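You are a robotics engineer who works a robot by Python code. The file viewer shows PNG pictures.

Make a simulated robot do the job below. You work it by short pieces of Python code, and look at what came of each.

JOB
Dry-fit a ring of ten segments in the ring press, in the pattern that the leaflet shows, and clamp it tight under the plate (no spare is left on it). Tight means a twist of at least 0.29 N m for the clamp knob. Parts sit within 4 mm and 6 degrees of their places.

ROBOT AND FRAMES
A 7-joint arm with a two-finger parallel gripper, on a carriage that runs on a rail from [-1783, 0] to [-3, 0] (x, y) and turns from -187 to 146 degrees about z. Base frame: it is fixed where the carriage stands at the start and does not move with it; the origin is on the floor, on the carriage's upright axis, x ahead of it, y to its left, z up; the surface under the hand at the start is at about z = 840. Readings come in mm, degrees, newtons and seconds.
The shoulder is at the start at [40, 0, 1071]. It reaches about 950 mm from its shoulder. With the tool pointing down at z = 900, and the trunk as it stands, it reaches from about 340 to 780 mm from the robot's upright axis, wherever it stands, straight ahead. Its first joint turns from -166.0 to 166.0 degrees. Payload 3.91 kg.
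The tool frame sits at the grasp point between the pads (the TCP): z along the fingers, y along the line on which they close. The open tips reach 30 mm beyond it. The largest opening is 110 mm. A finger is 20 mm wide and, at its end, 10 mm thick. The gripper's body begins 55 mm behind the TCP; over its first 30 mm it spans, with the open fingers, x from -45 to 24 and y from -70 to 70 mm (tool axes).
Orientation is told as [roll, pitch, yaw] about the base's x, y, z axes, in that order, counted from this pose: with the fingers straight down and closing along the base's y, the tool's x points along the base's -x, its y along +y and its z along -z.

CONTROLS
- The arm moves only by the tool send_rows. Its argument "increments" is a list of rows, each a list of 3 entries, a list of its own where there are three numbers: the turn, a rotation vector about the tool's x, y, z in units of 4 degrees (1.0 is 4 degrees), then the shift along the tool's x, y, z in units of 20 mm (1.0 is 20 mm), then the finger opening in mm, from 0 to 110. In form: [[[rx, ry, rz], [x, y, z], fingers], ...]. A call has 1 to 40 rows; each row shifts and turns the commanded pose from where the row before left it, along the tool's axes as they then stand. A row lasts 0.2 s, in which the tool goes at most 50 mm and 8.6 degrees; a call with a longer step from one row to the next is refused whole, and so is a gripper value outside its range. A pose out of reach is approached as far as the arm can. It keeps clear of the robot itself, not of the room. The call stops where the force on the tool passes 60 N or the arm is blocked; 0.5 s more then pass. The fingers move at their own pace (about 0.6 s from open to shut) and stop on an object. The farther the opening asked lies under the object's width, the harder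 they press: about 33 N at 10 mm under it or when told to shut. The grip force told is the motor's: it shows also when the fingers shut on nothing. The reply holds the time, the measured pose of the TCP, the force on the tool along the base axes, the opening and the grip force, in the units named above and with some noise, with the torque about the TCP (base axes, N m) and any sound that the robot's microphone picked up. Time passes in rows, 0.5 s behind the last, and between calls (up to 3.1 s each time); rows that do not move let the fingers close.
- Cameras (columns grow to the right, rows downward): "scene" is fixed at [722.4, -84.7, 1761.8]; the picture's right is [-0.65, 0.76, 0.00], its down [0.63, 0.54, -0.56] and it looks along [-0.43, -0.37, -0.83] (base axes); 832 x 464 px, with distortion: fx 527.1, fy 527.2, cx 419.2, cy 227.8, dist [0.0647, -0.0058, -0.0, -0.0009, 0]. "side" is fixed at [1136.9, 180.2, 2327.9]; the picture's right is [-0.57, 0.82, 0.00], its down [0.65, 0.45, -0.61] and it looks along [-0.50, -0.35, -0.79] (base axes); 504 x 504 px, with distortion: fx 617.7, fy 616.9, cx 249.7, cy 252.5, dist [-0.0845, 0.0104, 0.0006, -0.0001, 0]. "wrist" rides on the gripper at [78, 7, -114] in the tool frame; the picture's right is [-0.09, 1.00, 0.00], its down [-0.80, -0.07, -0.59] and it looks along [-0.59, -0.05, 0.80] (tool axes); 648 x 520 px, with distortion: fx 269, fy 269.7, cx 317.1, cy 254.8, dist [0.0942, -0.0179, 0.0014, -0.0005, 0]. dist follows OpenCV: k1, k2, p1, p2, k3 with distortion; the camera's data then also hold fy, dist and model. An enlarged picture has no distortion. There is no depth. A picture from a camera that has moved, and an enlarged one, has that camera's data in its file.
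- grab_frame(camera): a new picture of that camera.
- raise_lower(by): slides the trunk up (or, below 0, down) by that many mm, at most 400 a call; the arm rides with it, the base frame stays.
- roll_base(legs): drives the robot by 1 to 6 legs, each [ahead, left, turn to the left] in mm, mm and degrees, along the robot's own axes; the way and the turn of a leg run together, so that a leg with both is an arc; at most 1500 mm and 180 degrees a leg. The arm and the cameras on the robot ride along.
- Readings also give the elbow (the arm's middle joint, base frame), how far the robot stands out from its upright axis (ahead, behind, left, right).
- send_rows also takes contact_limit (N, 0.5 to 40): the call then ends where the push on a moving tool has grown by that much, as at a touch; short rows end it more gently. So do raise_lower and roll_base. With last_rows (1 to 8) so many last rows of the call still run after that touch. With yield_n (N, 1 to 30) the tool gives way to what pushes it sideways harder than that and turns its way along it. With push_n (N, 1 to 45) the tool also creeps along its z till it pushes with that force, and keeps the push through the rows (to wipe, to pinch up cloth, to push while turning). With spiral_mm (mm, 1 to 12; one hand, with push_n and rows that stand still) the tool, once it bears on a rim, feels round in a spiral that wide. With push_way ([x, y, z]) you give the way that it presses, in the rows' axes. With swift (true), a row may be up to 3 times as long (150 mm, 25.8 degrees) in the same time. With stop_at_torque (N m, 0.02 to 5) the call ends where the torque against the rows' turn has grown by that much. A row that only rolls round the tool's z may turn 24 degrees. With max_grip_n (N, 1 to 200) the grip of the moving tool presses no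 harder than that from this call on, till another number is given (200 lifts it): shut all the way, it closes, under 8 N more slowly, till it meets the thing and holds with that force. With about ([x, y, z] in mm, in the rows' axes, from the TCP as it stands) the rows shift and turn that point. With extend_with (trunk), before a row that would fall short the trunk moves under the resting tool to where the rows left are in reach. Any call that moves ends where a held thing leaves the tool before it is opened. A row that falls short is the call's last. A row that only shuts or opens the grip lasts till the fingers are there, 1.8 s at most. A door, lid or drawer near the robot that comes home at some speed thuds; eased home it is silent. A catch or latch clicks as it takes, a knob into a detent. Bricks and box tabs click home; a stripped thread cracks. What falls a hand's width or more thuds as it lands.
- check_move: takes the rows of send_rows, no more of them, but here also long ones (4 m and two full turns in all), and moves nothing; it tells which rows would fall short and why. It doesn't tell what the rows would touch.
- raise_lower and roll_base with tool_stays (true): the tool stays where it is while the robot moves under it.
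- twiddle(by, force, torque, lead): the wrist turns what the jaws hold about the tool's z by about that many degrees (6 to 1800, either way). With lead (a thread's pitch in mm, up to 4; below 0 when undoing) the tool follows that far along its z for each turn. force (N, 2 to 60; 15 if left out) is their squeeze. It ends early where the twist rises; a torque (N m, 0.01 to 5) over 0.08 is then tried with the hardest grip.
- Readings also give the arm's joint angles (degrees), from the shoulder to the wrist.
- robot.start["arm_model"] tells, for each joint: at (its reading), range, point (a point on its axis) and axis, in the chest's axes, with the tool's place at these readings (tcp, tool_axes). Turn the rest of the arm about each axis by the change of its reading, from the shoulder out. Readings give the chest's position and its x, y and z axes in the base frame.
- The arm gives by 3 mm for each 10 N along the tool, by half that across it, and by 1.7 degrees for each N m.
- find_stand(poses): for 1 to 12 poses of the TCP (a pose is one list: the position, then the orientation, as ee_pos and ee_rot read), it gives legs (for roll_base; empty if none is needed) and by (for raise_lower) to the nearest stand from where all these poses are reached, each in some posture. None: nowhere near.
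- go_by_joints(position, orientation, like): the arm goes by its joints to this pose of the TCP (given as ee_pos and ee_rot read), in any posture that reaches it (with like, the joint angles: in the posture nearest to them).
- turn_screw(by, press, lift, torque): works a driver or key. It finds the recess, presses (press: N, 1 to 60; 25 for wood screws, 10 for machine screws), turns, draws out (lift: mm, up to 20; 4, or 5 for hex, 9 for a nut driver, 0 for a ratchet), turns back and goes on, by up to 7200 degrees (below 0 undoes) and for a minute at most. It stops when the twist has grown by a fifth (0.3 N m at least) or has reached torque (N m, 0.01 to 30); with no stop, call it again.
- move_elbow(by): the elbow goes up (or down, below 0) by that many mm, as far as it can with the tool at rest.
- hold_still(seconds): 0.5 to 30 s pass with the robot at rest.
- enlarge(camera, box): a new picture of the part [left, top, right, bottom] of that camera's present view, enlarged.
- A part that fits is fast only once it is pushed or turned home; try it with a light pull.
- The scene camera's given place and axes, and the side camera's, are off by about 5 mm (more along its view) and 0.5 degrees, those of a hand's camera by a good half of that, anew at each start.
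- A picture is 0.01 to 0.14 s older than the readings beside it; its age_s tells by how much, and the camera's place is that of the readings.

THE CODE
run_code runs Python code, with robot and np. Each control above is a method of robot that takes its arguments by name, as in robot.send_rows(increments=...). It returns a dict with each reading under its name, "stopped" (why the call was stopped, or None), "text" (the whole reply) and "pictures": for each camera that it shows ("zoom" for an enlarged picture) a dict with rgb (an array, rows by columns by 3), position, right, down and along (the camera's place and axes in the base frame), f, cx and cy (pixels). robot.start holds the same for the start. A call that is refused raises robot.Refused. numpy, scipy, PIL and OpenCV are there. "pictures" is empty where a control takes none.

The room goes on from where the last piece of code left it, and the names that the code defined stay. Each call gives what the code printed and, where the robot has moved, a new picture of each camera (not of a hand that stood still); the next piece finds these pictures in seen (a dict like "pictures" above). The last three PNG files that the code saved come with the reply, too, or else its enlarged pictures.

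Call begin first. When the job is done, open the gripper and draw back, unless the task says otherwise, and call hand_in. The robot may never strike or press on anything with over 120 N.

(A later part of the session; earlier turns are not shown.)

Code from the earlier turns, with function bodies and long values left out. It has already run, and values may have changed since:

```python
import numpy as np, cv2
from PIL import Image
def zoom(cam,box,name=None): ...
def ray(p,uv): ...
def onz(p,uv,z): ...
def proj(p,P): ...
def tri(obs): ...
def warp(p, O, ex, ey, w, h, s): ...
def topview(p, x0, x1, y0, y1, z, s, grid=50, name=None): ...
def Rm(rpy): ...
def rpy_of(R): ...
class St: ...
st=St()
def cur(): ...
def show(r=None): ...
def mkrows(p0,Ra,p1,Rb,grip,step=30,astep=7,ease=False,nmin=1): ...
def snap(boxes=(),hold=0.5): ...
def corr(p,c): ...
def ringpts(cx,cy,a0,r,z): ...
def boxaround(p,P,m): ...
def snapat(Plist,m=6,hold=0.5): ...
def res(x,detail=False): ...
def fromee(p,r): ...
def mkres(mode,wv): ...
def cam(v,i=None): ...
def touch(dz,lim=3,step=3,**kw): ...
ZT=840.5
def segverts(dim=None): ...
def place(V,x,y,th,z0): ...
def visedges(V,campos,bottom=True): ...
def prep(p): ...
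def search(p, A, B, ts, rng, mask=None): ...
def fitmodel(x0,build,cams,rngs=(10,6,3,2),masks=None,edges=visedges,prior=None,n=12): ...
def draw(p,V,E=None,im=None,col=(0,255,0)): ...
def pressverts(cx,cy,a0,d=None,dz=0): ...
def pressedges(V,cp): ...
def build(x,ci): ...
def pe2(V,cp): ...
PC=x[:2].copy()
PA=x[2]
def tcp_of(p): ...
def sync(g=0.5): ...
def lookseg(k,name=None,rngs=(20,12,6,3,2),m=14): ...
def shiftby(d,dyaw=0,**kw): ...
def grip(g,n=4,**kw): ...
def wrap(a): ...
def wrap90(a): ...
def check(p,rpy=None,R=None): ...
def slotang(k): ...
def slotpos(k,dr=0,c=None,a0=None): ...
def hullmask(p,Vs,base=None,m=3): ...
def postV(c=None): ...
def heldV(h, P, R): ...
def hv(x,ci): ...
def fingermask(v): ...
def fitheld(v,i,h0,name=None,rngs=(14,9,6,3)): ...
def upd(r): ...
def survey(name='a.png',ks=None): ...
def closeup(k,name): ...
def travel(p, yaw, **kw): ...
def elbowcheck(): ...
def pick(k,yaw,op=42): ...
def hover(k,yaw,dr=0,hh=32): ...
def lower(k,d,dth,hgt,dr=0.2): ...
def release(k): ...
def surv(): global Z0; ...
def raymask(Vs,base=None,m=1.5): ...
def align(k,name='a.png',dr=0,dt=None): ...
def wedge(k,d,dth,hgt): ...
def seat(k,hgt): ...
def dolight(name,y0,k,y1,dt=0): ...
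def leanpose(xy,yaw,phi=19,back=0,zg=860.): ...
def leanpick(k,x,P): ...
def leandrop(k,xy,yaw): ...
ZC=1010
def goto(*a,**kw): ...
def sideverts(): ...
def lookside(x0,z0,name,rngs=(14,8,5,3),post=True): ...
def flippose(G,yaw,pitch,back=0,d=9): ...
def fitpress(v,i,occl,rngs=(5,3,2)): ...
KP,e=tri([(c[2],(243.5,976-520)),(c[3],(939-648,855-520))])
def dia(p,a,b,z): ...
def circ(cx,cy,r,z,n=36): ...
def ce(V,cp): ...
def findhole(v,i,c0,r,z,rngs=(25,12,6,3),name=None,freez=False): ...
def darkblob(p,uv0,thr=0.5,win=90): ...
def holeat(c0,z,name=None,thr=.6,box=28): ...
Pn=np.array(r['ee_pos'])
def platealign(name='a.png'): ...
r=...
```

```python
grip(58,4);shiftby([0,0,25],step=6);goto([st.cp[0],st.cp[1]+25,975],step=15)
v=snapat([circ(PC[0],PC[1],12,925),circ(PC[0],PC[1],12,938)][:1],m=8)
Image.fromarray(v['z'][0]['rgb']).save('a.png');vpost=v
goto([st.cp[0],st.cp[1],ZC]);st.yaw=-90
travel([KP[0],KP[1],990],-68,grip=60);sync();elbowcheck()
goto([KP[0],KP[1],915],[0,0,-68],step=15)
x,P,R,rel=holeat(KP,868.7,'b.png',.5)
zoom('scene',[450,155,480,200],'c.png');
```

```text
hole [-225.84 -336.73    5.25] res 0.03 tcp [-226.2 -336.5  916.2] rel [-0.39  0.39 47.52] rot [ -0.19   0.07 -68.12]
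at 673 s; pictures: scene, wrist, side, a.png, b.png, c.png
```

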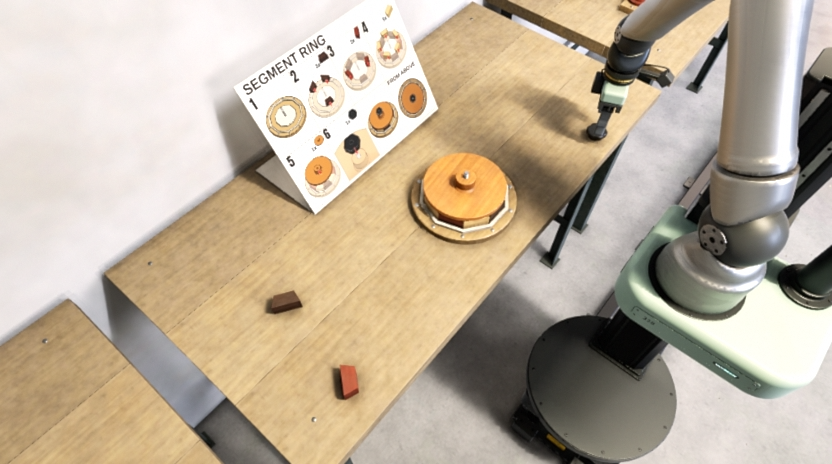

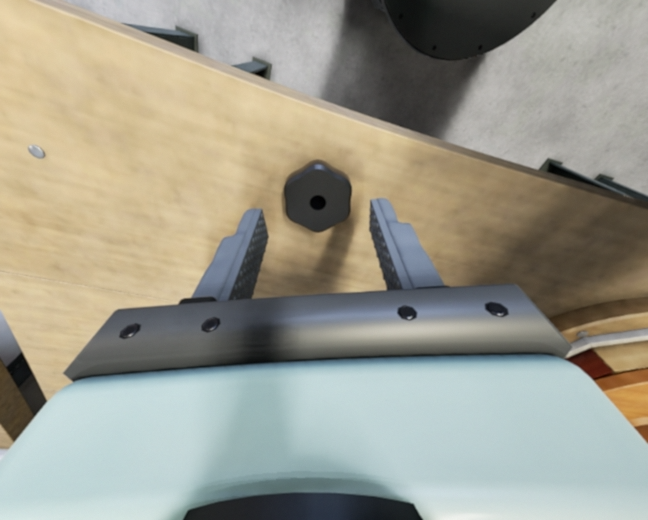

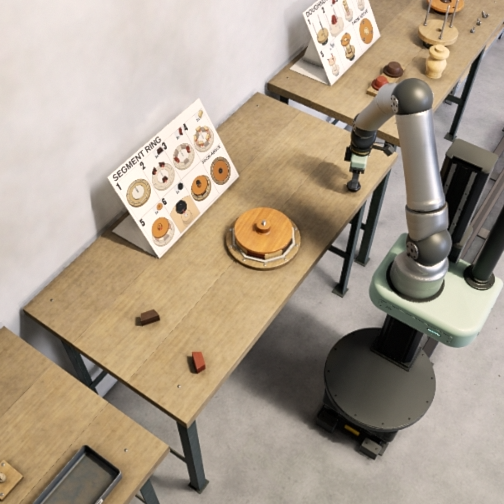

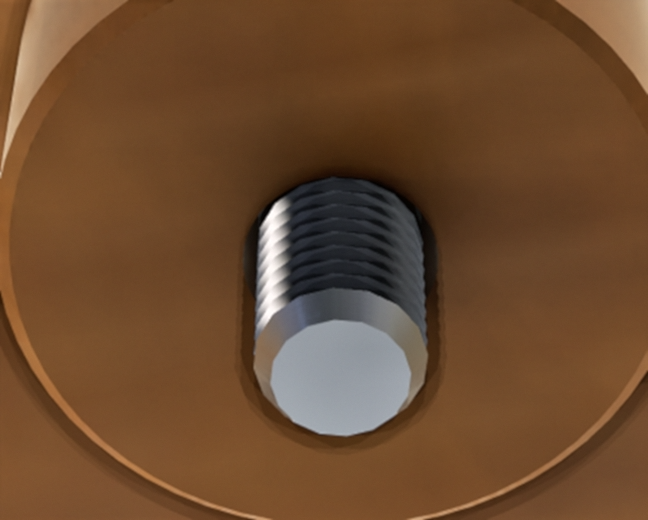

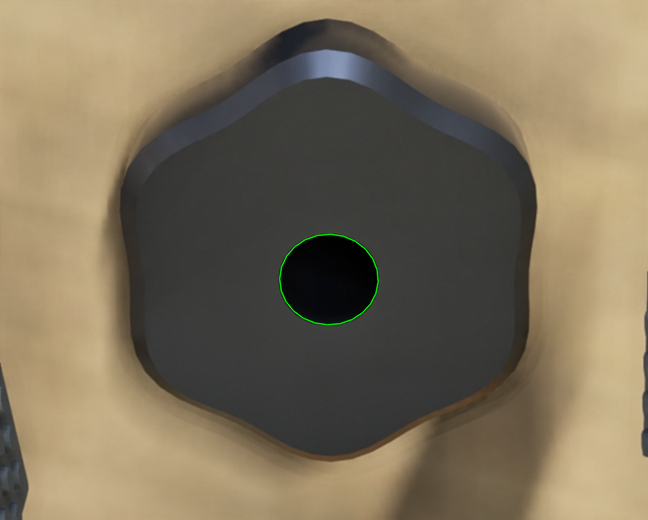

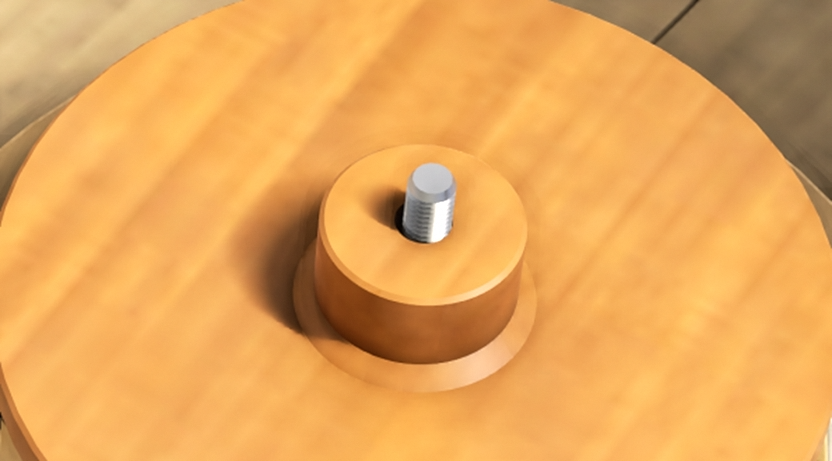

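```python
shiftby([x[0]-P[0],x[1]-P[1],0])
r=shiftby([0,0,880.5-P[2]],step=4,contact_limit=4);assert not r['stopped']
x,P,R,rel=holeat(x,868.7,None,.5)
if np.linalg.norm(rel[:2])>0.6:
    shiftby([x[0]-P[0],x[1]-P[1],0]);x,P,R,rel=holeat(x,868.7,None,.5)
grip(0,5);r=upd(robot.hold_still(seconds=.5));show();assert 37<r['opening']<44
x,P,R,rel=holeat(x,868.7,'a.png',.5);st.rel=rel;st.zl=(P[2]+r['ee_pos'][2])/2
shiftby([0,0,10],step=3);goto([st.cp[0],st.cp[1],1015],step=20)
r=upd(robot.hold_still(seconds=1));show();print(r['mean force'])
Pn=np.array(r['ee_pos'])
x,P,R,rel=holeat(Pn,Pn[2]-st.rel[2],'b.png',.5)
travel([PC[0],PC[1],1015],30);sync();elbowcheck()
goto([PC[0],PC[1],st.zl-ZT+938+10],[0,0,30],step=10);show();print(st.r['text'])
v=snap([[200,40,440,290]]);Image.fromarray(v['z'][0]['rgb']).save('c.png')
```

```text
hole [-225.61 -336.13    5.24] res 0.03 tcp [-226.5 -336.4  879.9] rel [-0.07  0.92 11.24] rot [ -0.16   0.06 -68.12]
hole [-225.57 -336.15    5.25] res 0.03 tcp [-226.4 -336.4  879.9] rel [-0.09  0.9  11.23] rot [ -0.16   0.11 -68.12]
t 679.5 pos [-226.1, -335.6, 879.5] rot [-0.2, 0.1, -68.1] F [1.1, -0.2, -0.7] T [0.01, 0.02, 0.0] open 45.6 gf 32.5 J [119.7, 30.3, -10.3, 121.2, 10.4, 29.3, -69.5] stop None
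Traceback (most recent call last):
  File "code67", line 7, in <module>
    grip(0,5);r=upd(robot.hold_still(seconds=.5));show();assert 37<r['opening']<44
                                                                ^^^^^^^^^^^^^^^^^^
AssertionError
at 680 s; pictures: scene, wrist, side, 996_zoom.png, 1000_zoom.png
```

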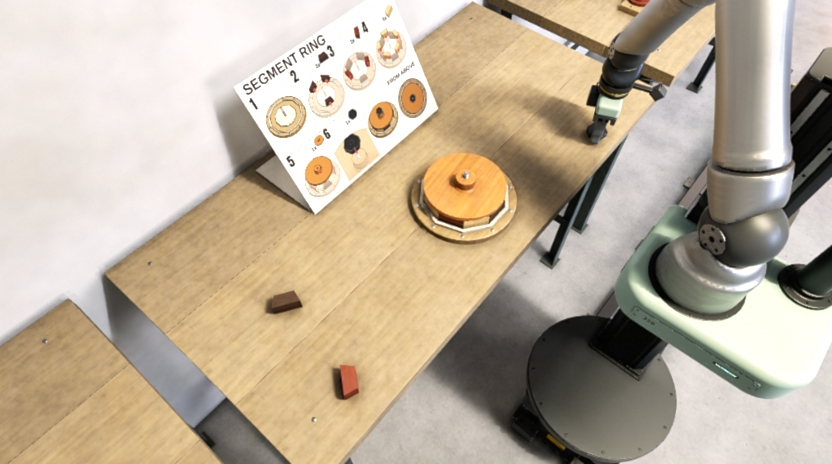

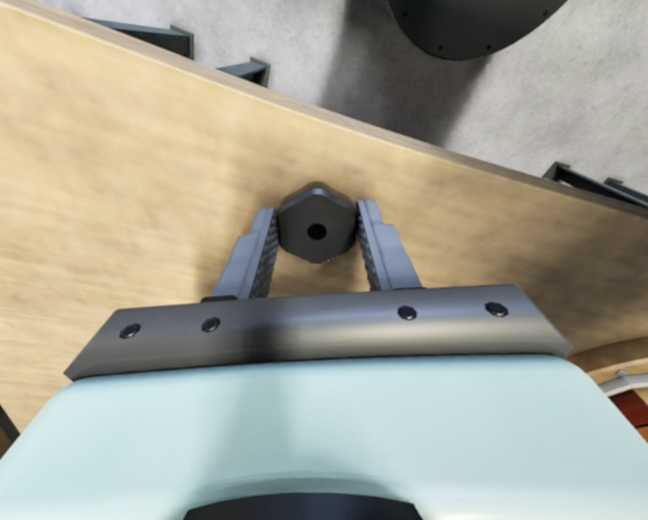

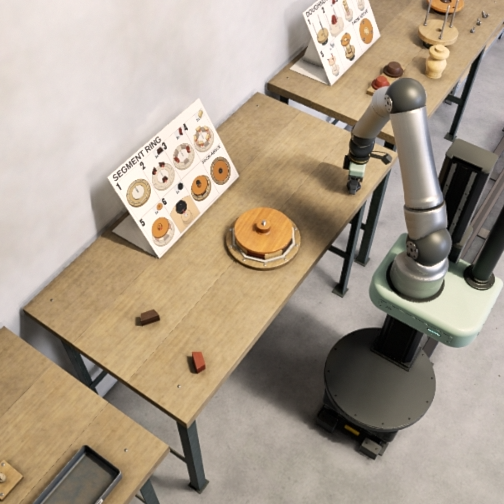

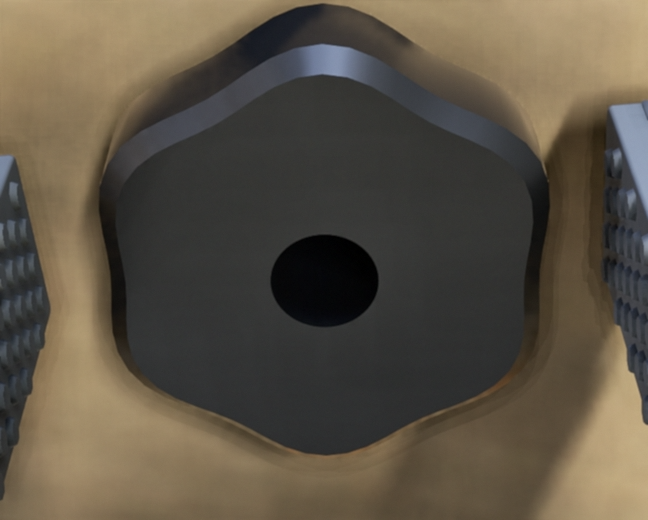

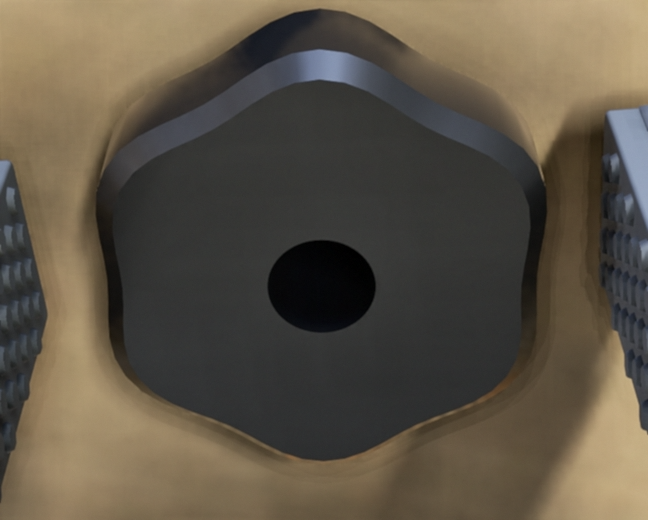

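```python
x,P,R,rel=holeat(x,868.7,'a.png',.5);st.rel=rel;st.zl=(P[2]+r['ee_pos'][2])/2
shiftby([0,0,10],step=3);goto([st.cp[0],st.cp[1],1015],step=20)
r=upd(robot.hold_still(seconds=1));show();print(r['mean force']);assert r['opening']>40
Pn=np.array(r['ee_pos'])
x,P,R,rel=holeat(Pn,Pn[2]-st.rel[2],'b.png',.5)
travel([PC[0],PC[1],1015],30);sync();elbowcheck()
goto([PC[0],PC[1],st.zl-ZT+938+10],[0,0,30],step=10);show();print(st.r['text'])
v=snap([[200,40,440,290]]);Image.fromarray(v['z'][0]['rgb']).save('c.png')
```

```text
hole [-226.48 -336.44    5.25] res 0.03 tcp [-226.5 -336.4  879.7] rel [-0.05 -0.   11.04] rot [ -0.16   0.11 -68.12]
t 684.7 pos [-225.5, -337.0, 1015.1] rot [-0.2, 0.1, -68.1] F [-0.8, -0.5, -0.5] T [0.0, 0.01, -0.02] open 45.6 gf 32.9 J [115.2, 15.0, -14.9, 116.6, 4.9, 48.9, -64.7] stop None
[0.13, 0.18, -0.34]
hole [-225.96 -336.53    5.23] res 0.04 tcp [-225.9 -336.7 1014.7] rel [ 0.18  0.02 10.65] rot [ -0.17   0.09 -68.13]
t 690.2 pos [126.9, -457.7, 988.1] rot [0.0, 0.2, 30.0] F [-0.1, 0.4, -0.4] T [0.02, 0.0, -0.03] open 45.6 gf 33.1 J [92.0, 22.3, 15.2, 111.2, -8.0, 47.4, -102.3] stop None
t: 690.2
ee_pos: [126.9, -457.7, 988.1]
ee_rot: [0.0, 0.2, 30.0]
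force: [-0.1, 0.4, -0.4]
torque: [0.02, 0.0, -0.03]
opening: 45.6
grasp_force: 33.1
joint angles: [92.0, 22.3, 15.2, 111.2, -8.0, 47.4, -102.3]
elbow: [44.8, -178.2, 1410.8]
joints allow a turn about the tool's z of: [330.0, -110.0]
trunk travel left (down, up): [-516.0, 74.0]
robot x, y, heading: [2.8, 3.1, 0.0]
stands out: [209.0, 1994.0, 220.0, 518.0]
chest position: [-0.5, 0.2, 1071.8]
chest axes: [[1.0, 0.002, 0.0], [-0.002, 1.0, 0.0], [0.0, 0.0, 1.0]]
stops so far: 1, the hardest at 85 N
at 691 s; pictures: scene, wrist, side, a.png, b.png, c.png
```

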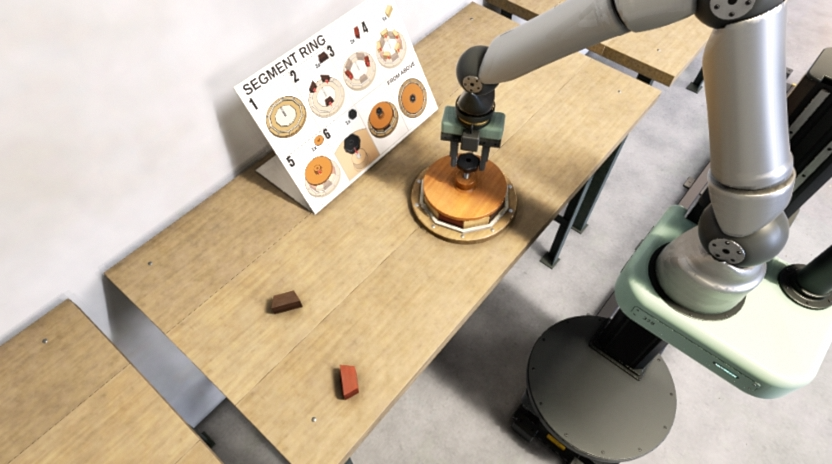

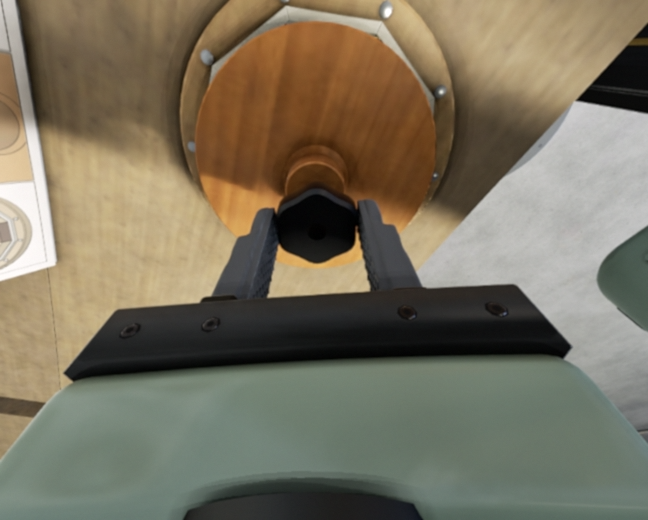

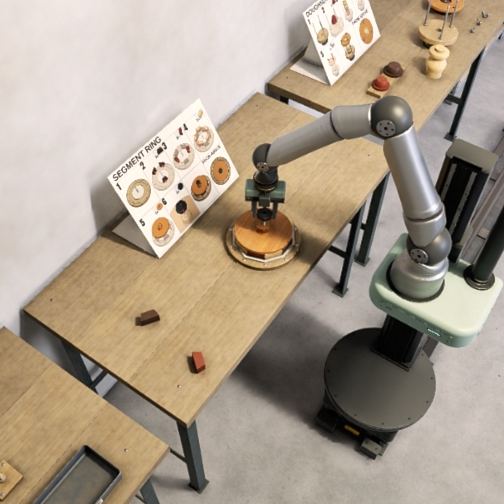

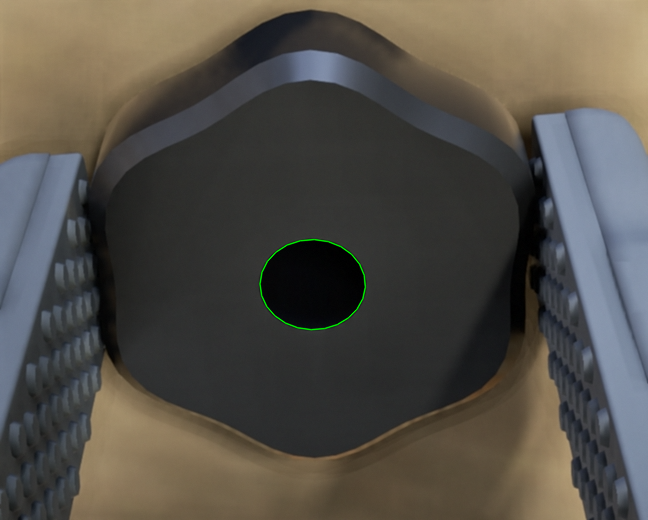

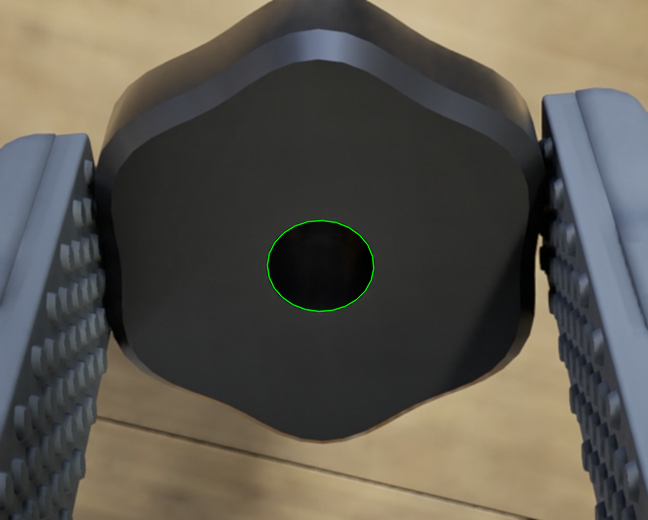

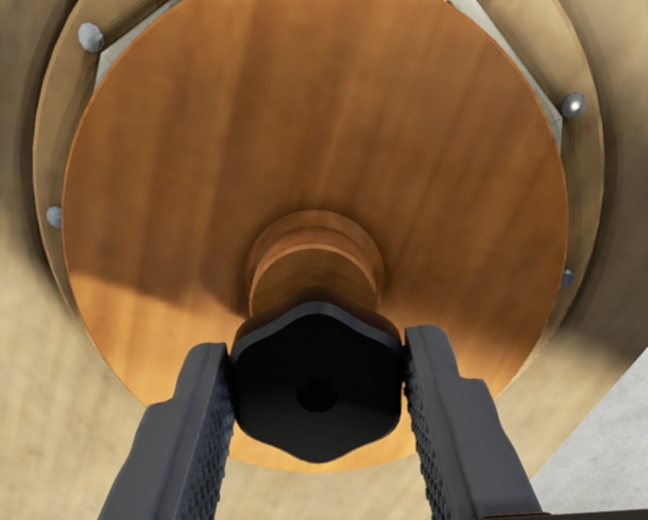

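```python
def knobalign(name='a.png'):
    v=snap([[170,0,470,200]]);p=cam(v,0);P,R=tcp_of(p)
    hole=P+R@np.r_[st.rel[:2]+[0.4,0],39]
    disc=np.r_[circ(PC[0],PC[1],88,888),circ(PC[0],PC[1],88,902)]
    def edges(V,cp): return [(10+i,10+(i+1)%10) for i in range(10)]
    x,e,n=fitmodel(PC,lambda x,ci:pressverts(x[0],x[1],PA),[p],(5,3,2),[raymask([disc],fingermask(v),0.5)],edges=edges,n=40,prior=lambda x:(x-PC)/3)
    print('tcp',np.round(P,1),'press',np.round(x,2),round(e,2),n,'need',np.round(x-hole[:2],2),'F',st.r['mean force'],'rot',np.round(rpy_of(R),2))
    im=p['rgb'].copy()
    for q in proj(p,np.r_[ringpts(x[0],x[1],PA,104.8,862.3),pressverts(x[0],x[1],PA)[10:20]]): cv2.drawMarker(im,(int(round(q[0])),int(round(q[1]))),(255,0,0),cv2.MARKER_CROSS,7,1)
    if name: Image.fromarray(im).save(name)
    return x-hole[:2]
d=knobalign(None)
shiftby([d[0],d[1],-6],step=2)
d=knobalign(None)
r=goto(st.cp+[d[0],d[1],-1.5],step=1,ease=False,contact_limit=3)
r=touch(14,3,0.6);show()
d=knobalign()
zoom('scene',[440,140,500,200],'b.png');
```

```text
tcp [ 126.7 -457.1  988.4] press [ 127.3  -457.64] 0.08 117 need [ 1.03 -0.22] F [0.12, 0.03, -0.12] rot [-0.1   0.22 30.03]
tcp [ 127.8 -457.   980.9] press [ 127.44 -457.43] 0.07 103 need [ 0.02 -0.17] F [-0.46, -0.13, -0.47] rot [-0.06  0.21 29.98]
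STOPPED stopped in row 18: the force on the tool changed by as much as was asked; the commanded po
t 698.2 pos [127.5, -457.4, 969.3] rot [0.3, -0.2, 30.1] F [-1.1, 1.2, 0.2] T [0.07, 0.07, -0.03] open 45.6 gf 33.2 J [91.6, 24.3, 14.8, 111.5, -8.3, 45.4, -102.1] stop stopped in row 18: the force on the tool changed by as much as was asked; the commanded pose now lies on the row's line, as far along as the tool got
tcp [ 127.8 -458.2  969.8] press [ 127.52 -457.61] 0.07 96 need [-0.02  0.57] F [-1.78, 2.04, 0.24] rot [ 0.19 -0.2  30.02]
at 699 s; pictures: scene, wrist, side, a.png, b.png
```

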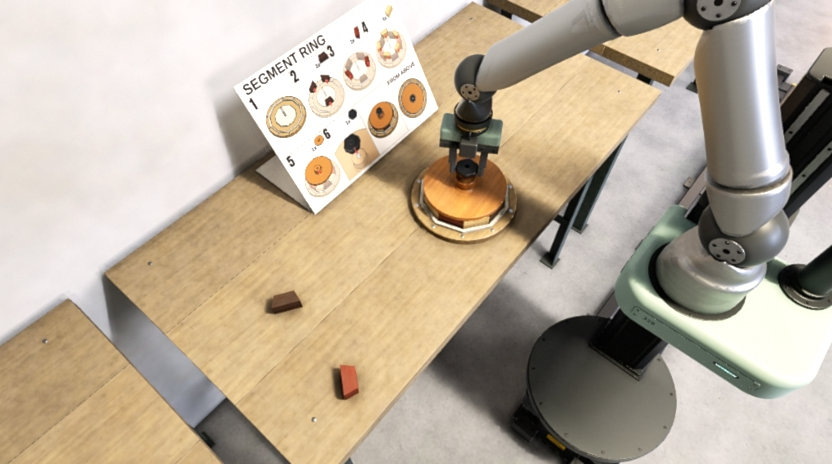

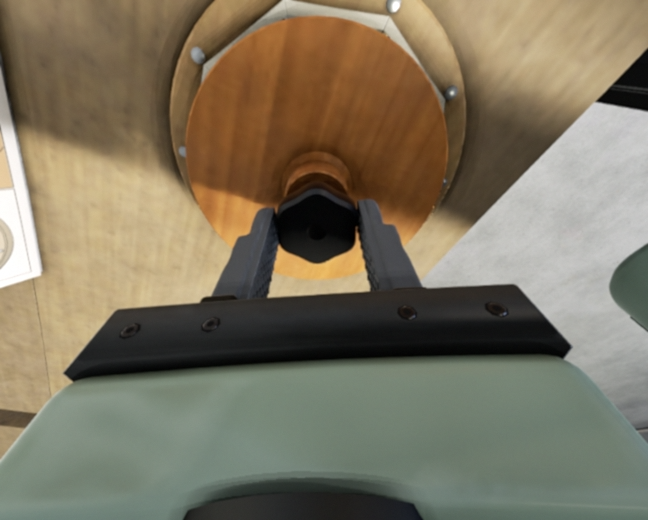

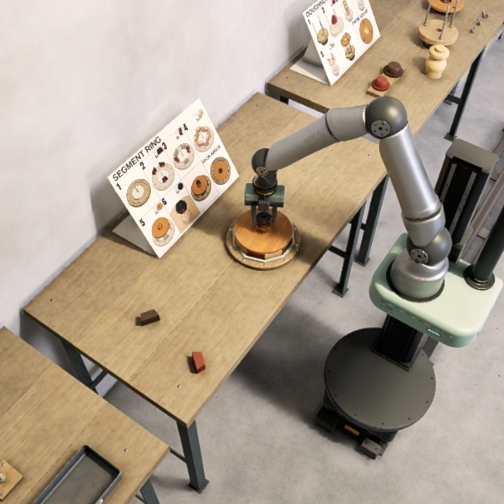

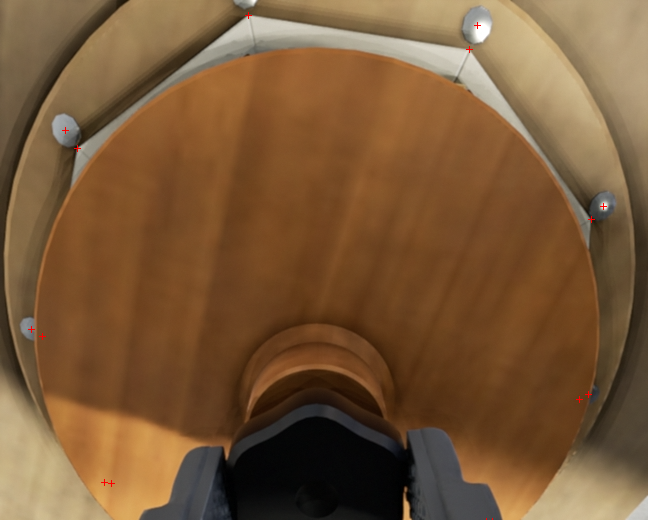

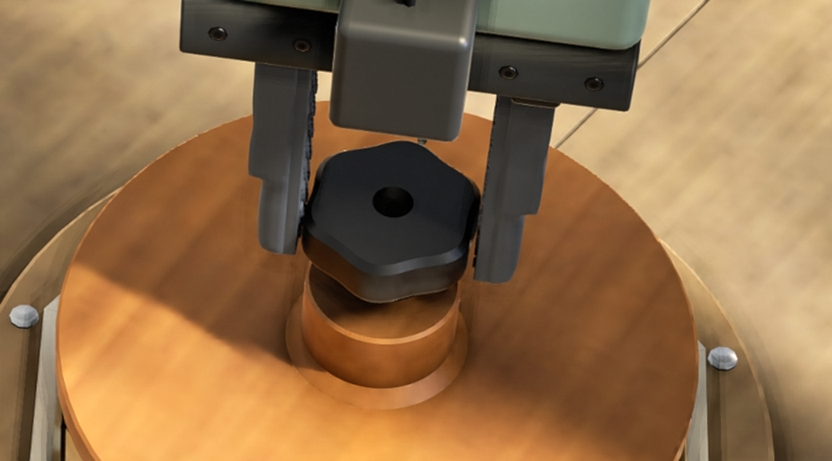

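```python
r=goto(st.cp+[-0.4,0.5,0],step=.5,ease=False,tail=4);show();print(r.get('mean force'))
def kz():
    v=snap([[170,0,470,200]]);P,R=tcp_of(cam(v,0));return round(P[2],2)
print(kz())
r=upd(robot.send_rows(increments=[[[0,0,0],[0,0,0],0]]*3+[[[0,0,2.5],[0,0,0],0]]*24,push_n=5,stop_at_torque=0.2));print(r['text'])
st.cp,st.cR=cur()
print(kz());show();print(st.r['mean force'])
zoom('scene',[440,140,500,200],'b.png');
```

```text
t 700.0 pos [127.5, -457.4, 969.2] rot [0.3, -0.2, 30.1] F [-2.1, 2.1, 0.1] T [0.08, 0.0, 0.01] open 45.6 gf 33.1 J [91.6, 24.3, 14.8, 111.5, -8.3, 45.4, -102.1] stop None
[-1.74, 2.04, 0.21]
969.69
t: 706.4
ee_pos: [125.2, -458.3, 967.7]
ee_rot: [0.2, -0.1, 150.1]
force: [-3.6, 7.2, 7.2]
torque: [-0.16, 0.17, 0.02]
opening: 45.6
grasp_force: 33.1
joint angles: [45.0, 30.2, -43.0, 111.9, 27.1, 48.4, 107.4]
elbow: [172.5, -168.7, 1384.5]
joints allow a turn about the tool's z of: [90.0, -350.0]
trunk travel left (down, up): [-516.0, 74.0]
robot x, y, heading: [2.8, 3.1, 0.0]
stands out: [242.0, 1994.0, 220.0, 527.0]
chest position: [0.3, -0.4, 1071.4]
chest axes: [[1.0, 0.002, 0.0004], [-0.002, 1.0, -0.0006], [-0.0004, 0.0006, 1.0]]
stops so far: 1, the hardest at 85 N
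967.51
t 706.9 pos [125.2, -458.3, 967.7] rot [0.1, -0.2, 150.0] F [-3.7, 5.9, 7.2] T [-0.29, 0.26, 0.03] open 45.6 gf 33.1 J [45.0, 30.3, -43.1, 111.8, 27.1, 48.5, 107.5] stop None
[-4.77, 4.9, 5.41]
at 707 s; pictures: scene, wrist, side, b.png
```

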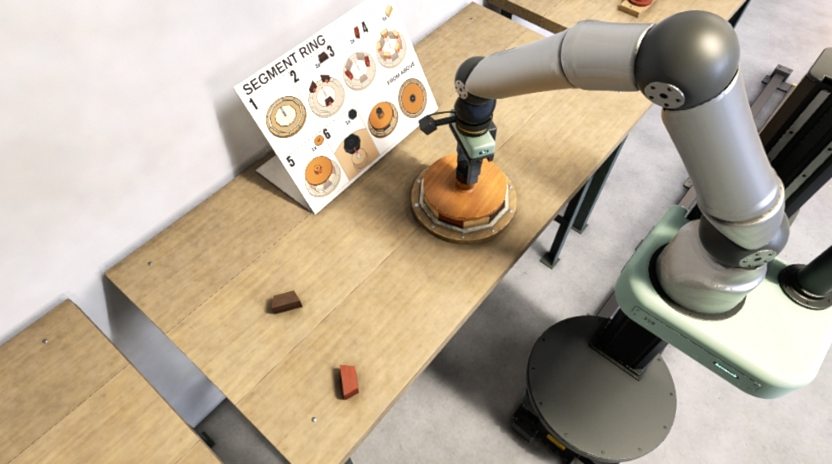

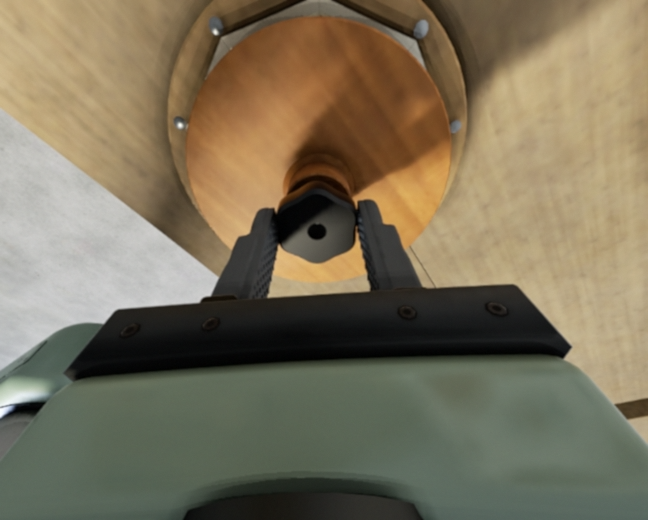

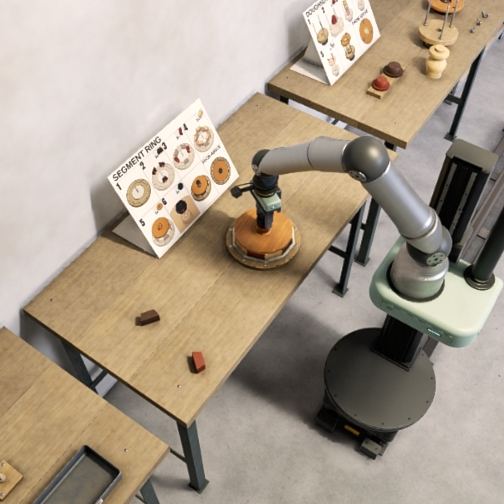

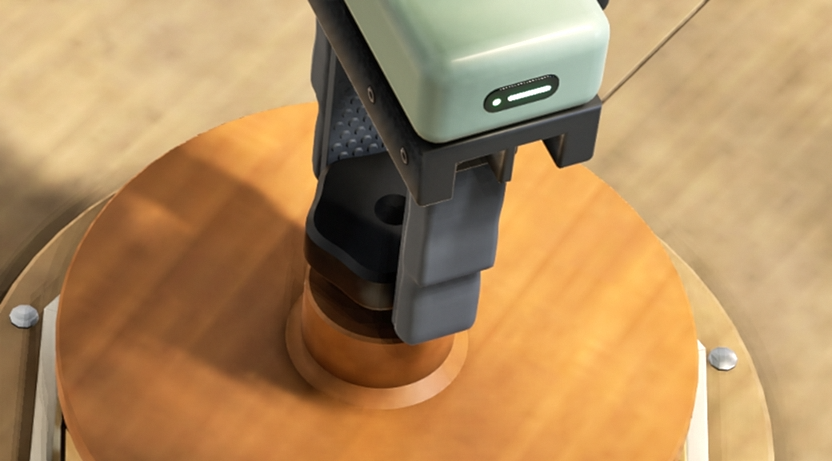

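```python
def relax(n=3,fz=0):
    for i in range(n):
        F=np.array(upd(robot.hold_still(seconds=1))['mean force']);print('F',F,st.r['ee_pos'])
        F=F-[0,0,fz]
        if np.linalg.norm(F)<1.5: break
        goto(st.cp+F*[.15,.15,.3],step=1,ease=False,tail=2)
relax()
r=goto(st.cp+[0,0,1.6],step=.4,ease=False,tail=4,contact_limit=5);show();print(r.get('mean force'))
r=upd(robot.hold_still(seconds=1));print(r['mean force'])
relax(2)
grip(58,4);show()
st.yaw=-210
p_=st.cp.copy();travel(p_,-30);elbowcheck();show()
v=snap([[250,150,390,290]]);Image.fromarray(v['z'][0]['rgb']).save('a.png')
x,P,R,rel=holeat(PC,st.r['ee_pos'][2]-11,'a.png',.4)
zoom('scene',[440,140,500,200],'b.png');
```

```text
F [-4.64  4.82  5.31] [125.2, -458.4, 967.6]
F [-2.35  3.02  0.28] [125.3, -458.4, 967.6]
F [-0.02  0.67 -0.26] [125.2, -458.3, 967.6]
t 713.5 pos [125.2, -458.3, 967.6] rot [0.0, -0.4, 150.0] F [0.3, 0.5, -3.5] T [-0.01, 0.0, 0.06] open 45.6 gf 33.0 J [44.9, 30.2, -43.2, 111.9, 27.0, 48.5, 107.5] stop None
[-0.3, 0.52, -2.93]
[-0.05, 0.58, -3.23]
F [ 0.19  0.29 -3.14] [125.2, -458.3, 967.6]
F [ 0.27  0.36 -0.1 ] [125.2, -458.3, 967.6]
t 718.4 pos [125.2, -458.3, 967.6] rot [0.0, -0.4, 150.0] F [0.7, 0.9, 0.3] T [0.0, 0.0, -0.05] open 58.1 gf 0.0 J [44.9, 30.2, -43.2, 111.9, 27.1, 48.5, 107.5] stop None
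OFF by [ 3.1  0.2 -2.5]
OFF by [ 3.5  0.3 -2.9]
t 724.7 pos [127.7, -456.8, 967.1] rot [0.3, -0.1, -30.1] F [0.1, -0.3, 0.7] T [0.0, -0.01, -0.02] open 58.1 gf 0.1 J [76.2, 23.8, -3.9, 112.0, 2.5, 44.5, -51.3] stop None
hole [ 123.45 -455.5     1.85] res 0.71 tcp [ 127.2 -457.2  967.2] rel [ 4.13 -0.47 10.95] rot [  0.28  -0.06 -30.34]
at 726 s; pictures: scene, wrist, side, a.png, b.png
```

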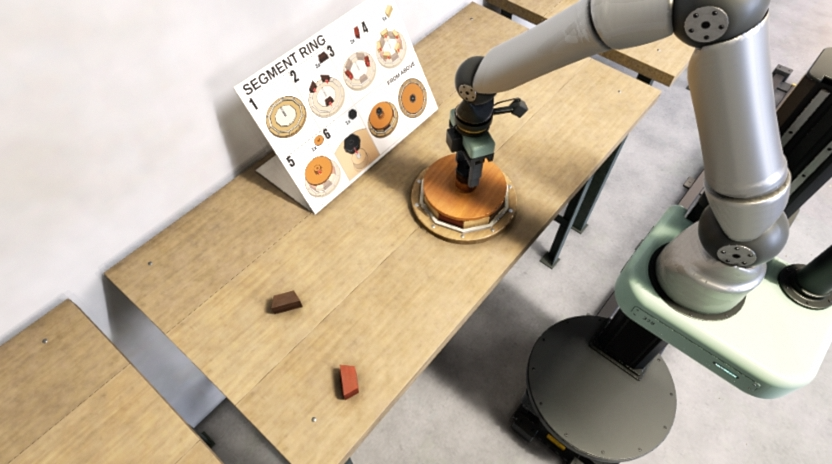

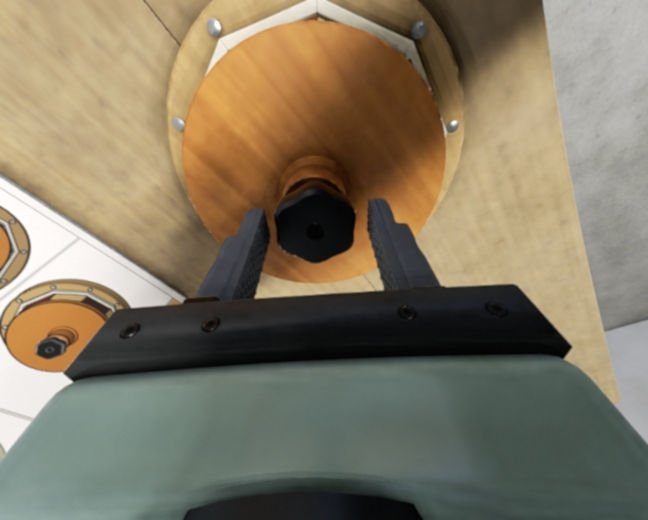

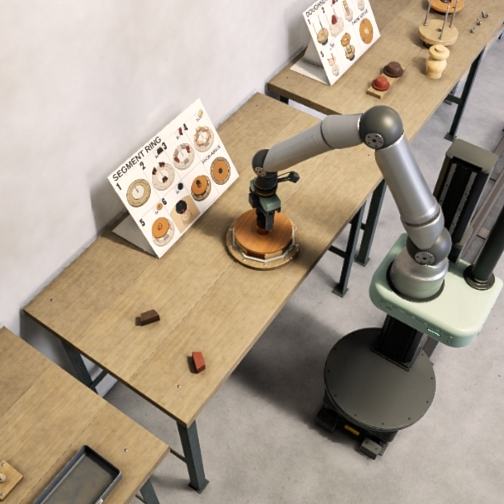

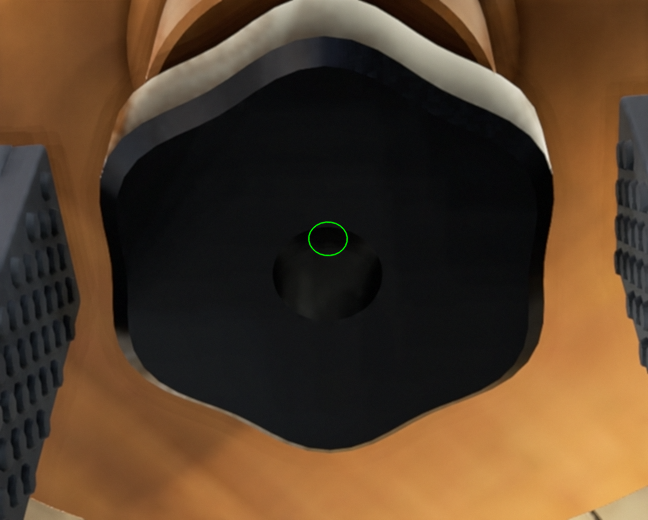

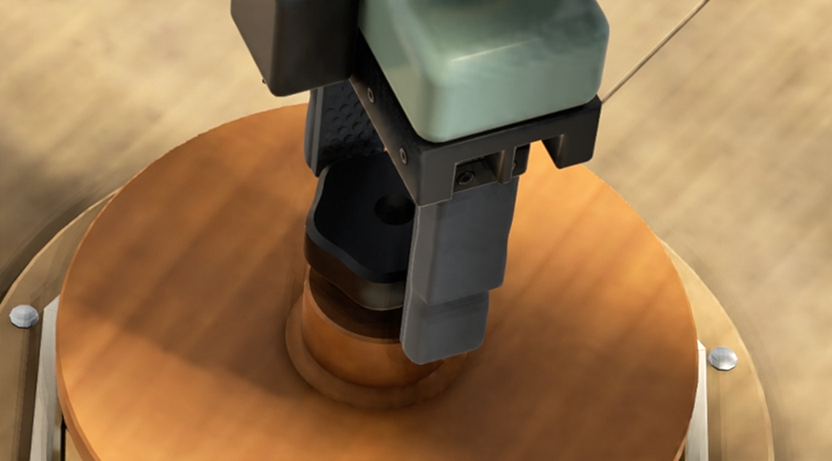

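```python
st.cp,st.cR=cur()
shiftby(R@np.array([0.3,-0.7,0]))
r=upd(robot.twiddle(by=1080,force=20,torque=0.42,lead=1.5));print(r['text'])
st.cp,st.cR=cur();st.grip=r['opening']
zoom('scene',[440,140,500,200],'b.png');
```

```text
{'fingers rolled': 1080.0, 'strokes': 7}
t: 786.5
ee_pos: [126.9, -458.3, 962.9]
ee_rot: [-0.4, 1.2, 149.6]
force: [-0.7, 0.9, -0.7]
mean force: [-0.1, 0.16, 0.12]
torque: [0.02, 0.01, -0.02]
opening: 69.8
grasp_force: 0.2
joint angles: [39.4, 34.0, -51.7, 112.4, 36.3, 50.7, 100.0]
elbow: [201.1, -169.7, 1372.3]
trunk travel left (down, up): [-516.0, 74.0]
robot x, y, heading: [2.8, 3.1, 0.0]
stands out: [274.0, 1994.0, 220.0, 527.0]
chest position: [-0.4, 0.7, 1070.2]
chest axes: [[1.0, 0.002, 0.0], [-0.002, 1.0, 0.0], [0.0, 0.0, 1.0]]
stops so far: 1, the hardest at 85 N
fingers rolled: 1080.0
strokes: 7
at 787 s; pictures: scene, wrist, side, b.png
```

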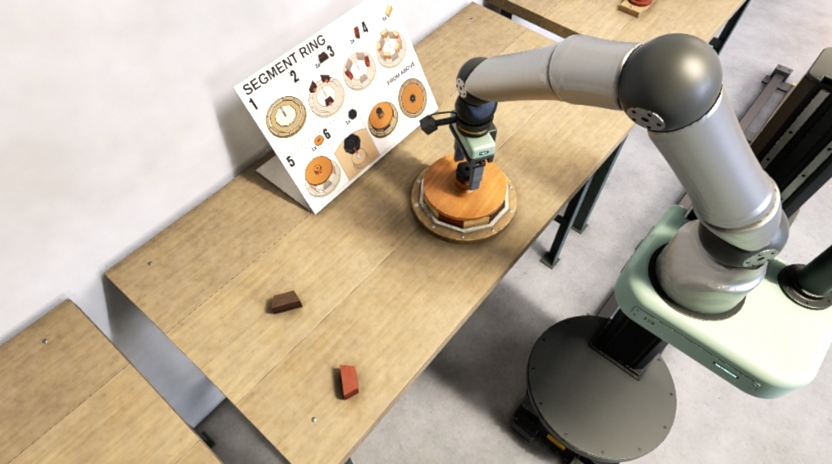

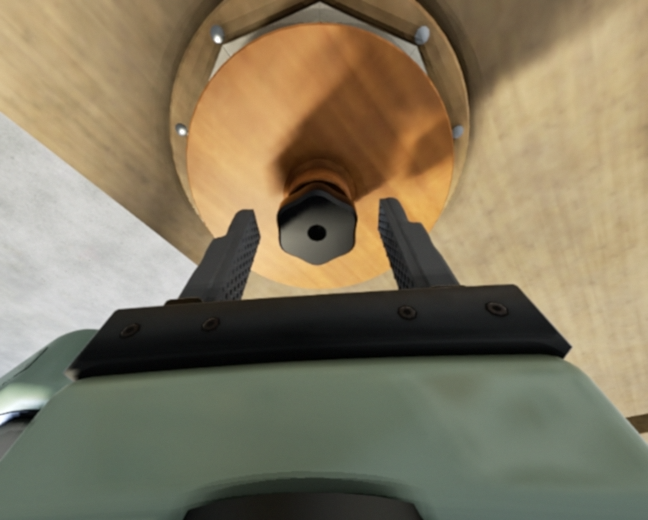

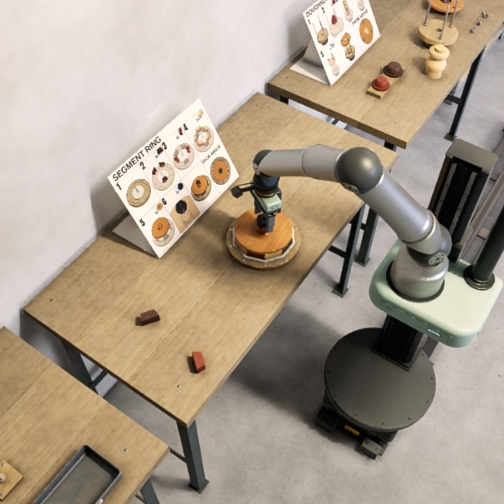

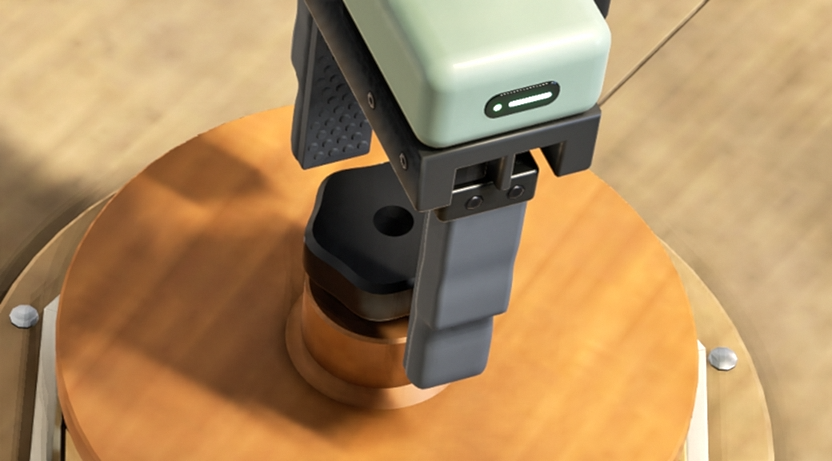

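```python
st.yaw=-210.4
travel(st.cp.copy(),-30);upd(robot.move_elbow(by=100));sync(.7)
d=knobalign(None)
shiftby([d[0],d[1],0]);d=knobalign(None)
r=upd(robot.twiddle(by=720,force=20,torque=0.42,lead=1.5));print(r['text'])
st.cp,st.cR=cur();st.grip=r['opening']
zoom('scene',[440,140,500,200],'b.png');
```

```text
{'out of reach, approached as far as the arm can': 'row 1'}
tcp [ 127.7 -458.1  962.2] press [ 127.89 -458.71] 0.08 94 need [ 0.55 -0.76] F [0.35, -0.39, 0.16] rot [ -0.07  -0.02 -30.37]
tcp [ 127.5 -458.8  963. ] press [ 126.59 -458.04] 0.04 102 need [-0.54  0.63] F [-0.04, 0.18, 0.51] rot [ -0.08   0.05 -30.4 ]
{'fingers rolled': 195.0, 'strokes': 3}
t: 810.4
ee_pos: [126.6, -457.4, 963.3]
ee_rot: [0.0, 0.0, -166.3]
force: [0.1, 0.2, 0.2]
mean force: [0.07, -0.08, 0.03]
torque: [0.0, 0.01, 0.0]
opening: 69.2
grasp_force: 0.1
joint angles: [45.0, 30.7, -43.2, 112.3, 28.2, 47.8, 62.7]
elbow: [177.8, -173.9, 1382.6]
trunk travel left (down, up): [-516.0, 74.0]
robot x, y, heading: [2.8, 3.1, 0.0]
stands out: [244.0, 1994.0, 220.0, 518.0]
chest position: [-0.4, 0.7, 1070.2]
chest axes: [[1.0, 0.002, 0.0], [-0.002, 1.0, 0.0], [0.0, 0.0, 1.0]]
stops so far: 1, the hardest at 85 N
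fingers rolled: 195.0
strokes: 3
stopped: the twist at the wrist rose to the torque asked for
at 810 s; pictures: scene, wrist, side, b.png
```

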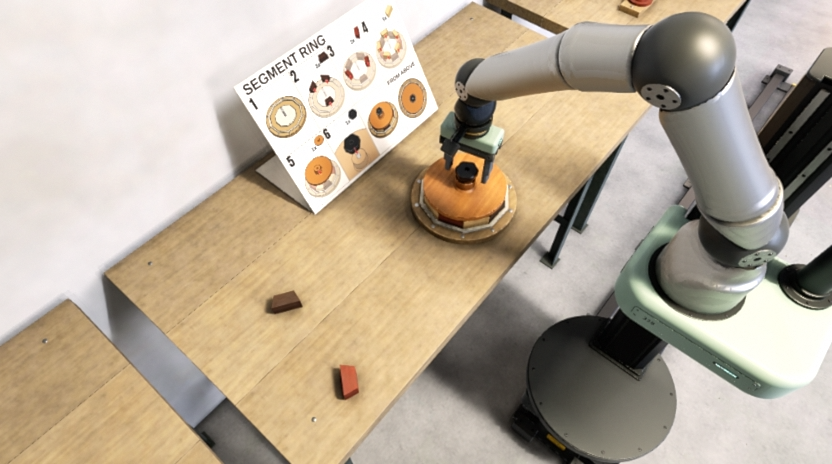

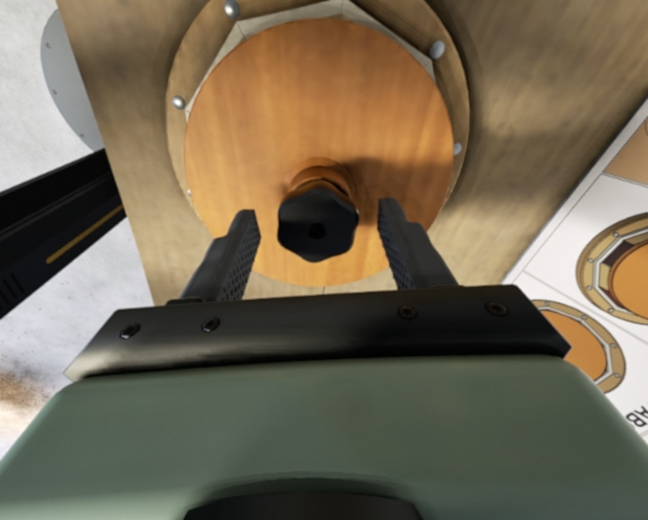

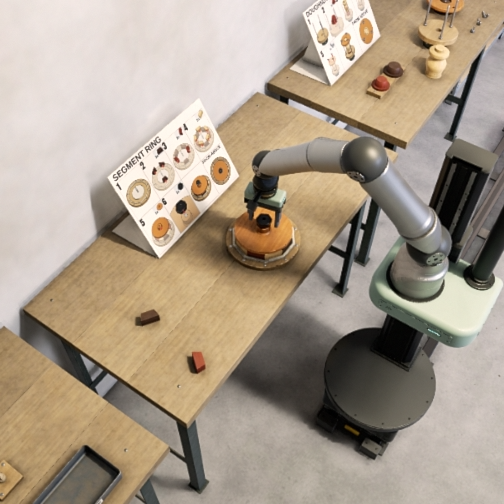

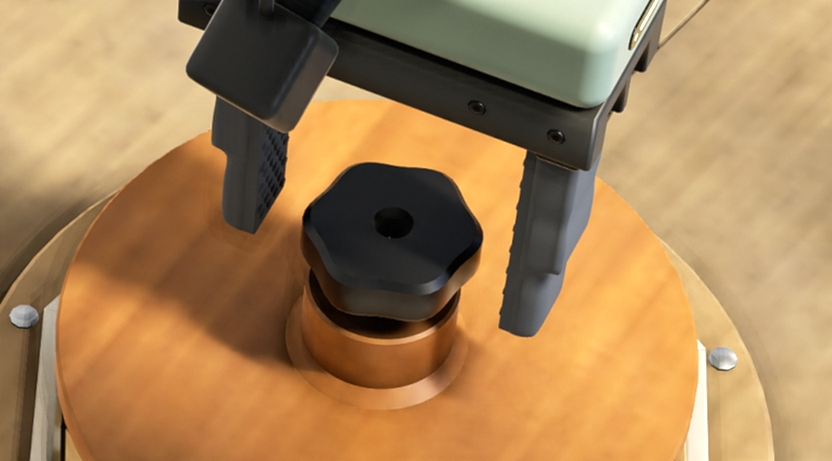

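```python
st.yaw=-166.3
v0=snap([[265,165,370,280]])
grip(0,5,max_grip_n=200);show()
relax(3)
def tz(n=5):
    T=[];Y=[]
    for i in range(n):
        r=upd(robot.hold_still(seconds=.5));T.append(r['torque'][2]);Y.append(r['ee_rot'][2])
    return np.mean(T),np.mean(Y),r['mean force']
print(tz())
tot=0
for i in range(25):
    shiftby([0,0,0],-0.6,ease=False,tail=1);tot+=.6
    t,y,F=tz(3);print(round(tot,1),round(t,3),round(y,2),F)
    if t>0.40: break
print(tz(6))
```

```text
t 812.3 pos [126.6, -457.4, 963.3] rot [0.1, 0.0, -166.2] F [0.6, 0.8, 1.7] T [0.09, -0.17, 0.03] open 44.7 gf 33.2 J [45.0, 30.7, -43.2, 112.3, 28.1, 47.8, 62.7] stop None
F [ 0.05 -0.21  0.35] [126.6, -457.4, 963.3]
(np.float64(0.016000000000000004), np.float64(-166.2), [0.11, 0.25, 0.87])
0.6 0.237 -166.43 [0.04, -0.15, 0.65]
1.2 0.263 -167.0 [-0.1, 0.2, 0.62]
1.8 0.283 -167.63 [0.0, 0.06, 0.63]
2.4 0.263 -168.2 [-0.21, -0.26, 0.48]
3.0 0.273 -168.8 [1.88, -2.7, 0.26]
3.6 0.253 -169.5 [2.36, -2.56, 0.08]
4.2 0.29 -170.0 [3.98, -1.22, 0.25]
4.8 0.273 -170.63 [3.5, -1.6, 0.52]
5.4 0.267 -171.2 [1.92, -2.98, 0.3]
6.0 0.27 -171.8 [2.33, -3.37, 0.07]
6.6 0.307 -172.4 [3.97, -1.18, 0.47]
7.2 0.263 -173.0 [2.34, -2.63, 0.4]
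7.8 0.277 -173.7 [2.14, -2.72, 0.19]
8.4 0.26 -174.33 [2.27, -2.94, 0.3]
9.0 0.293 -174.93 [-0.67, 1.09, 0.25]
9.6 0.307 -175.57 [-0.15, 0.3, 0.44]
10.2 0.287 -176.17 [0.78, 1.25, 0.45]
10.8 0.323 -176.8 [0.17, -0.02, 0.65]
11.4 0.24 -177.4 [-0.19, -0.34, 0.39]
12.0 0.33 -177.93 [1.17, 1.44, 0.06]
12.6 0.28 -178.5 [-0.44, 1.16, 0.56]
13.2 0.227 -178.97 [0.53, 1.32, 0.5]
13.8 0.297 -179.4 [1.08, 1.34, 2.69]
14.4 0.247 -60.03 [0.64, 1.15, 0.18]
15.0 0.323 179.37 [0.56, 1.19, 3.24]
(np.float64(0.19499999999999998), np.float64(179.04999999999998), [0.66, 1.14, 3.17])
at 869 s; pictures: scene, wrist, side, 1083_zoom.png
```

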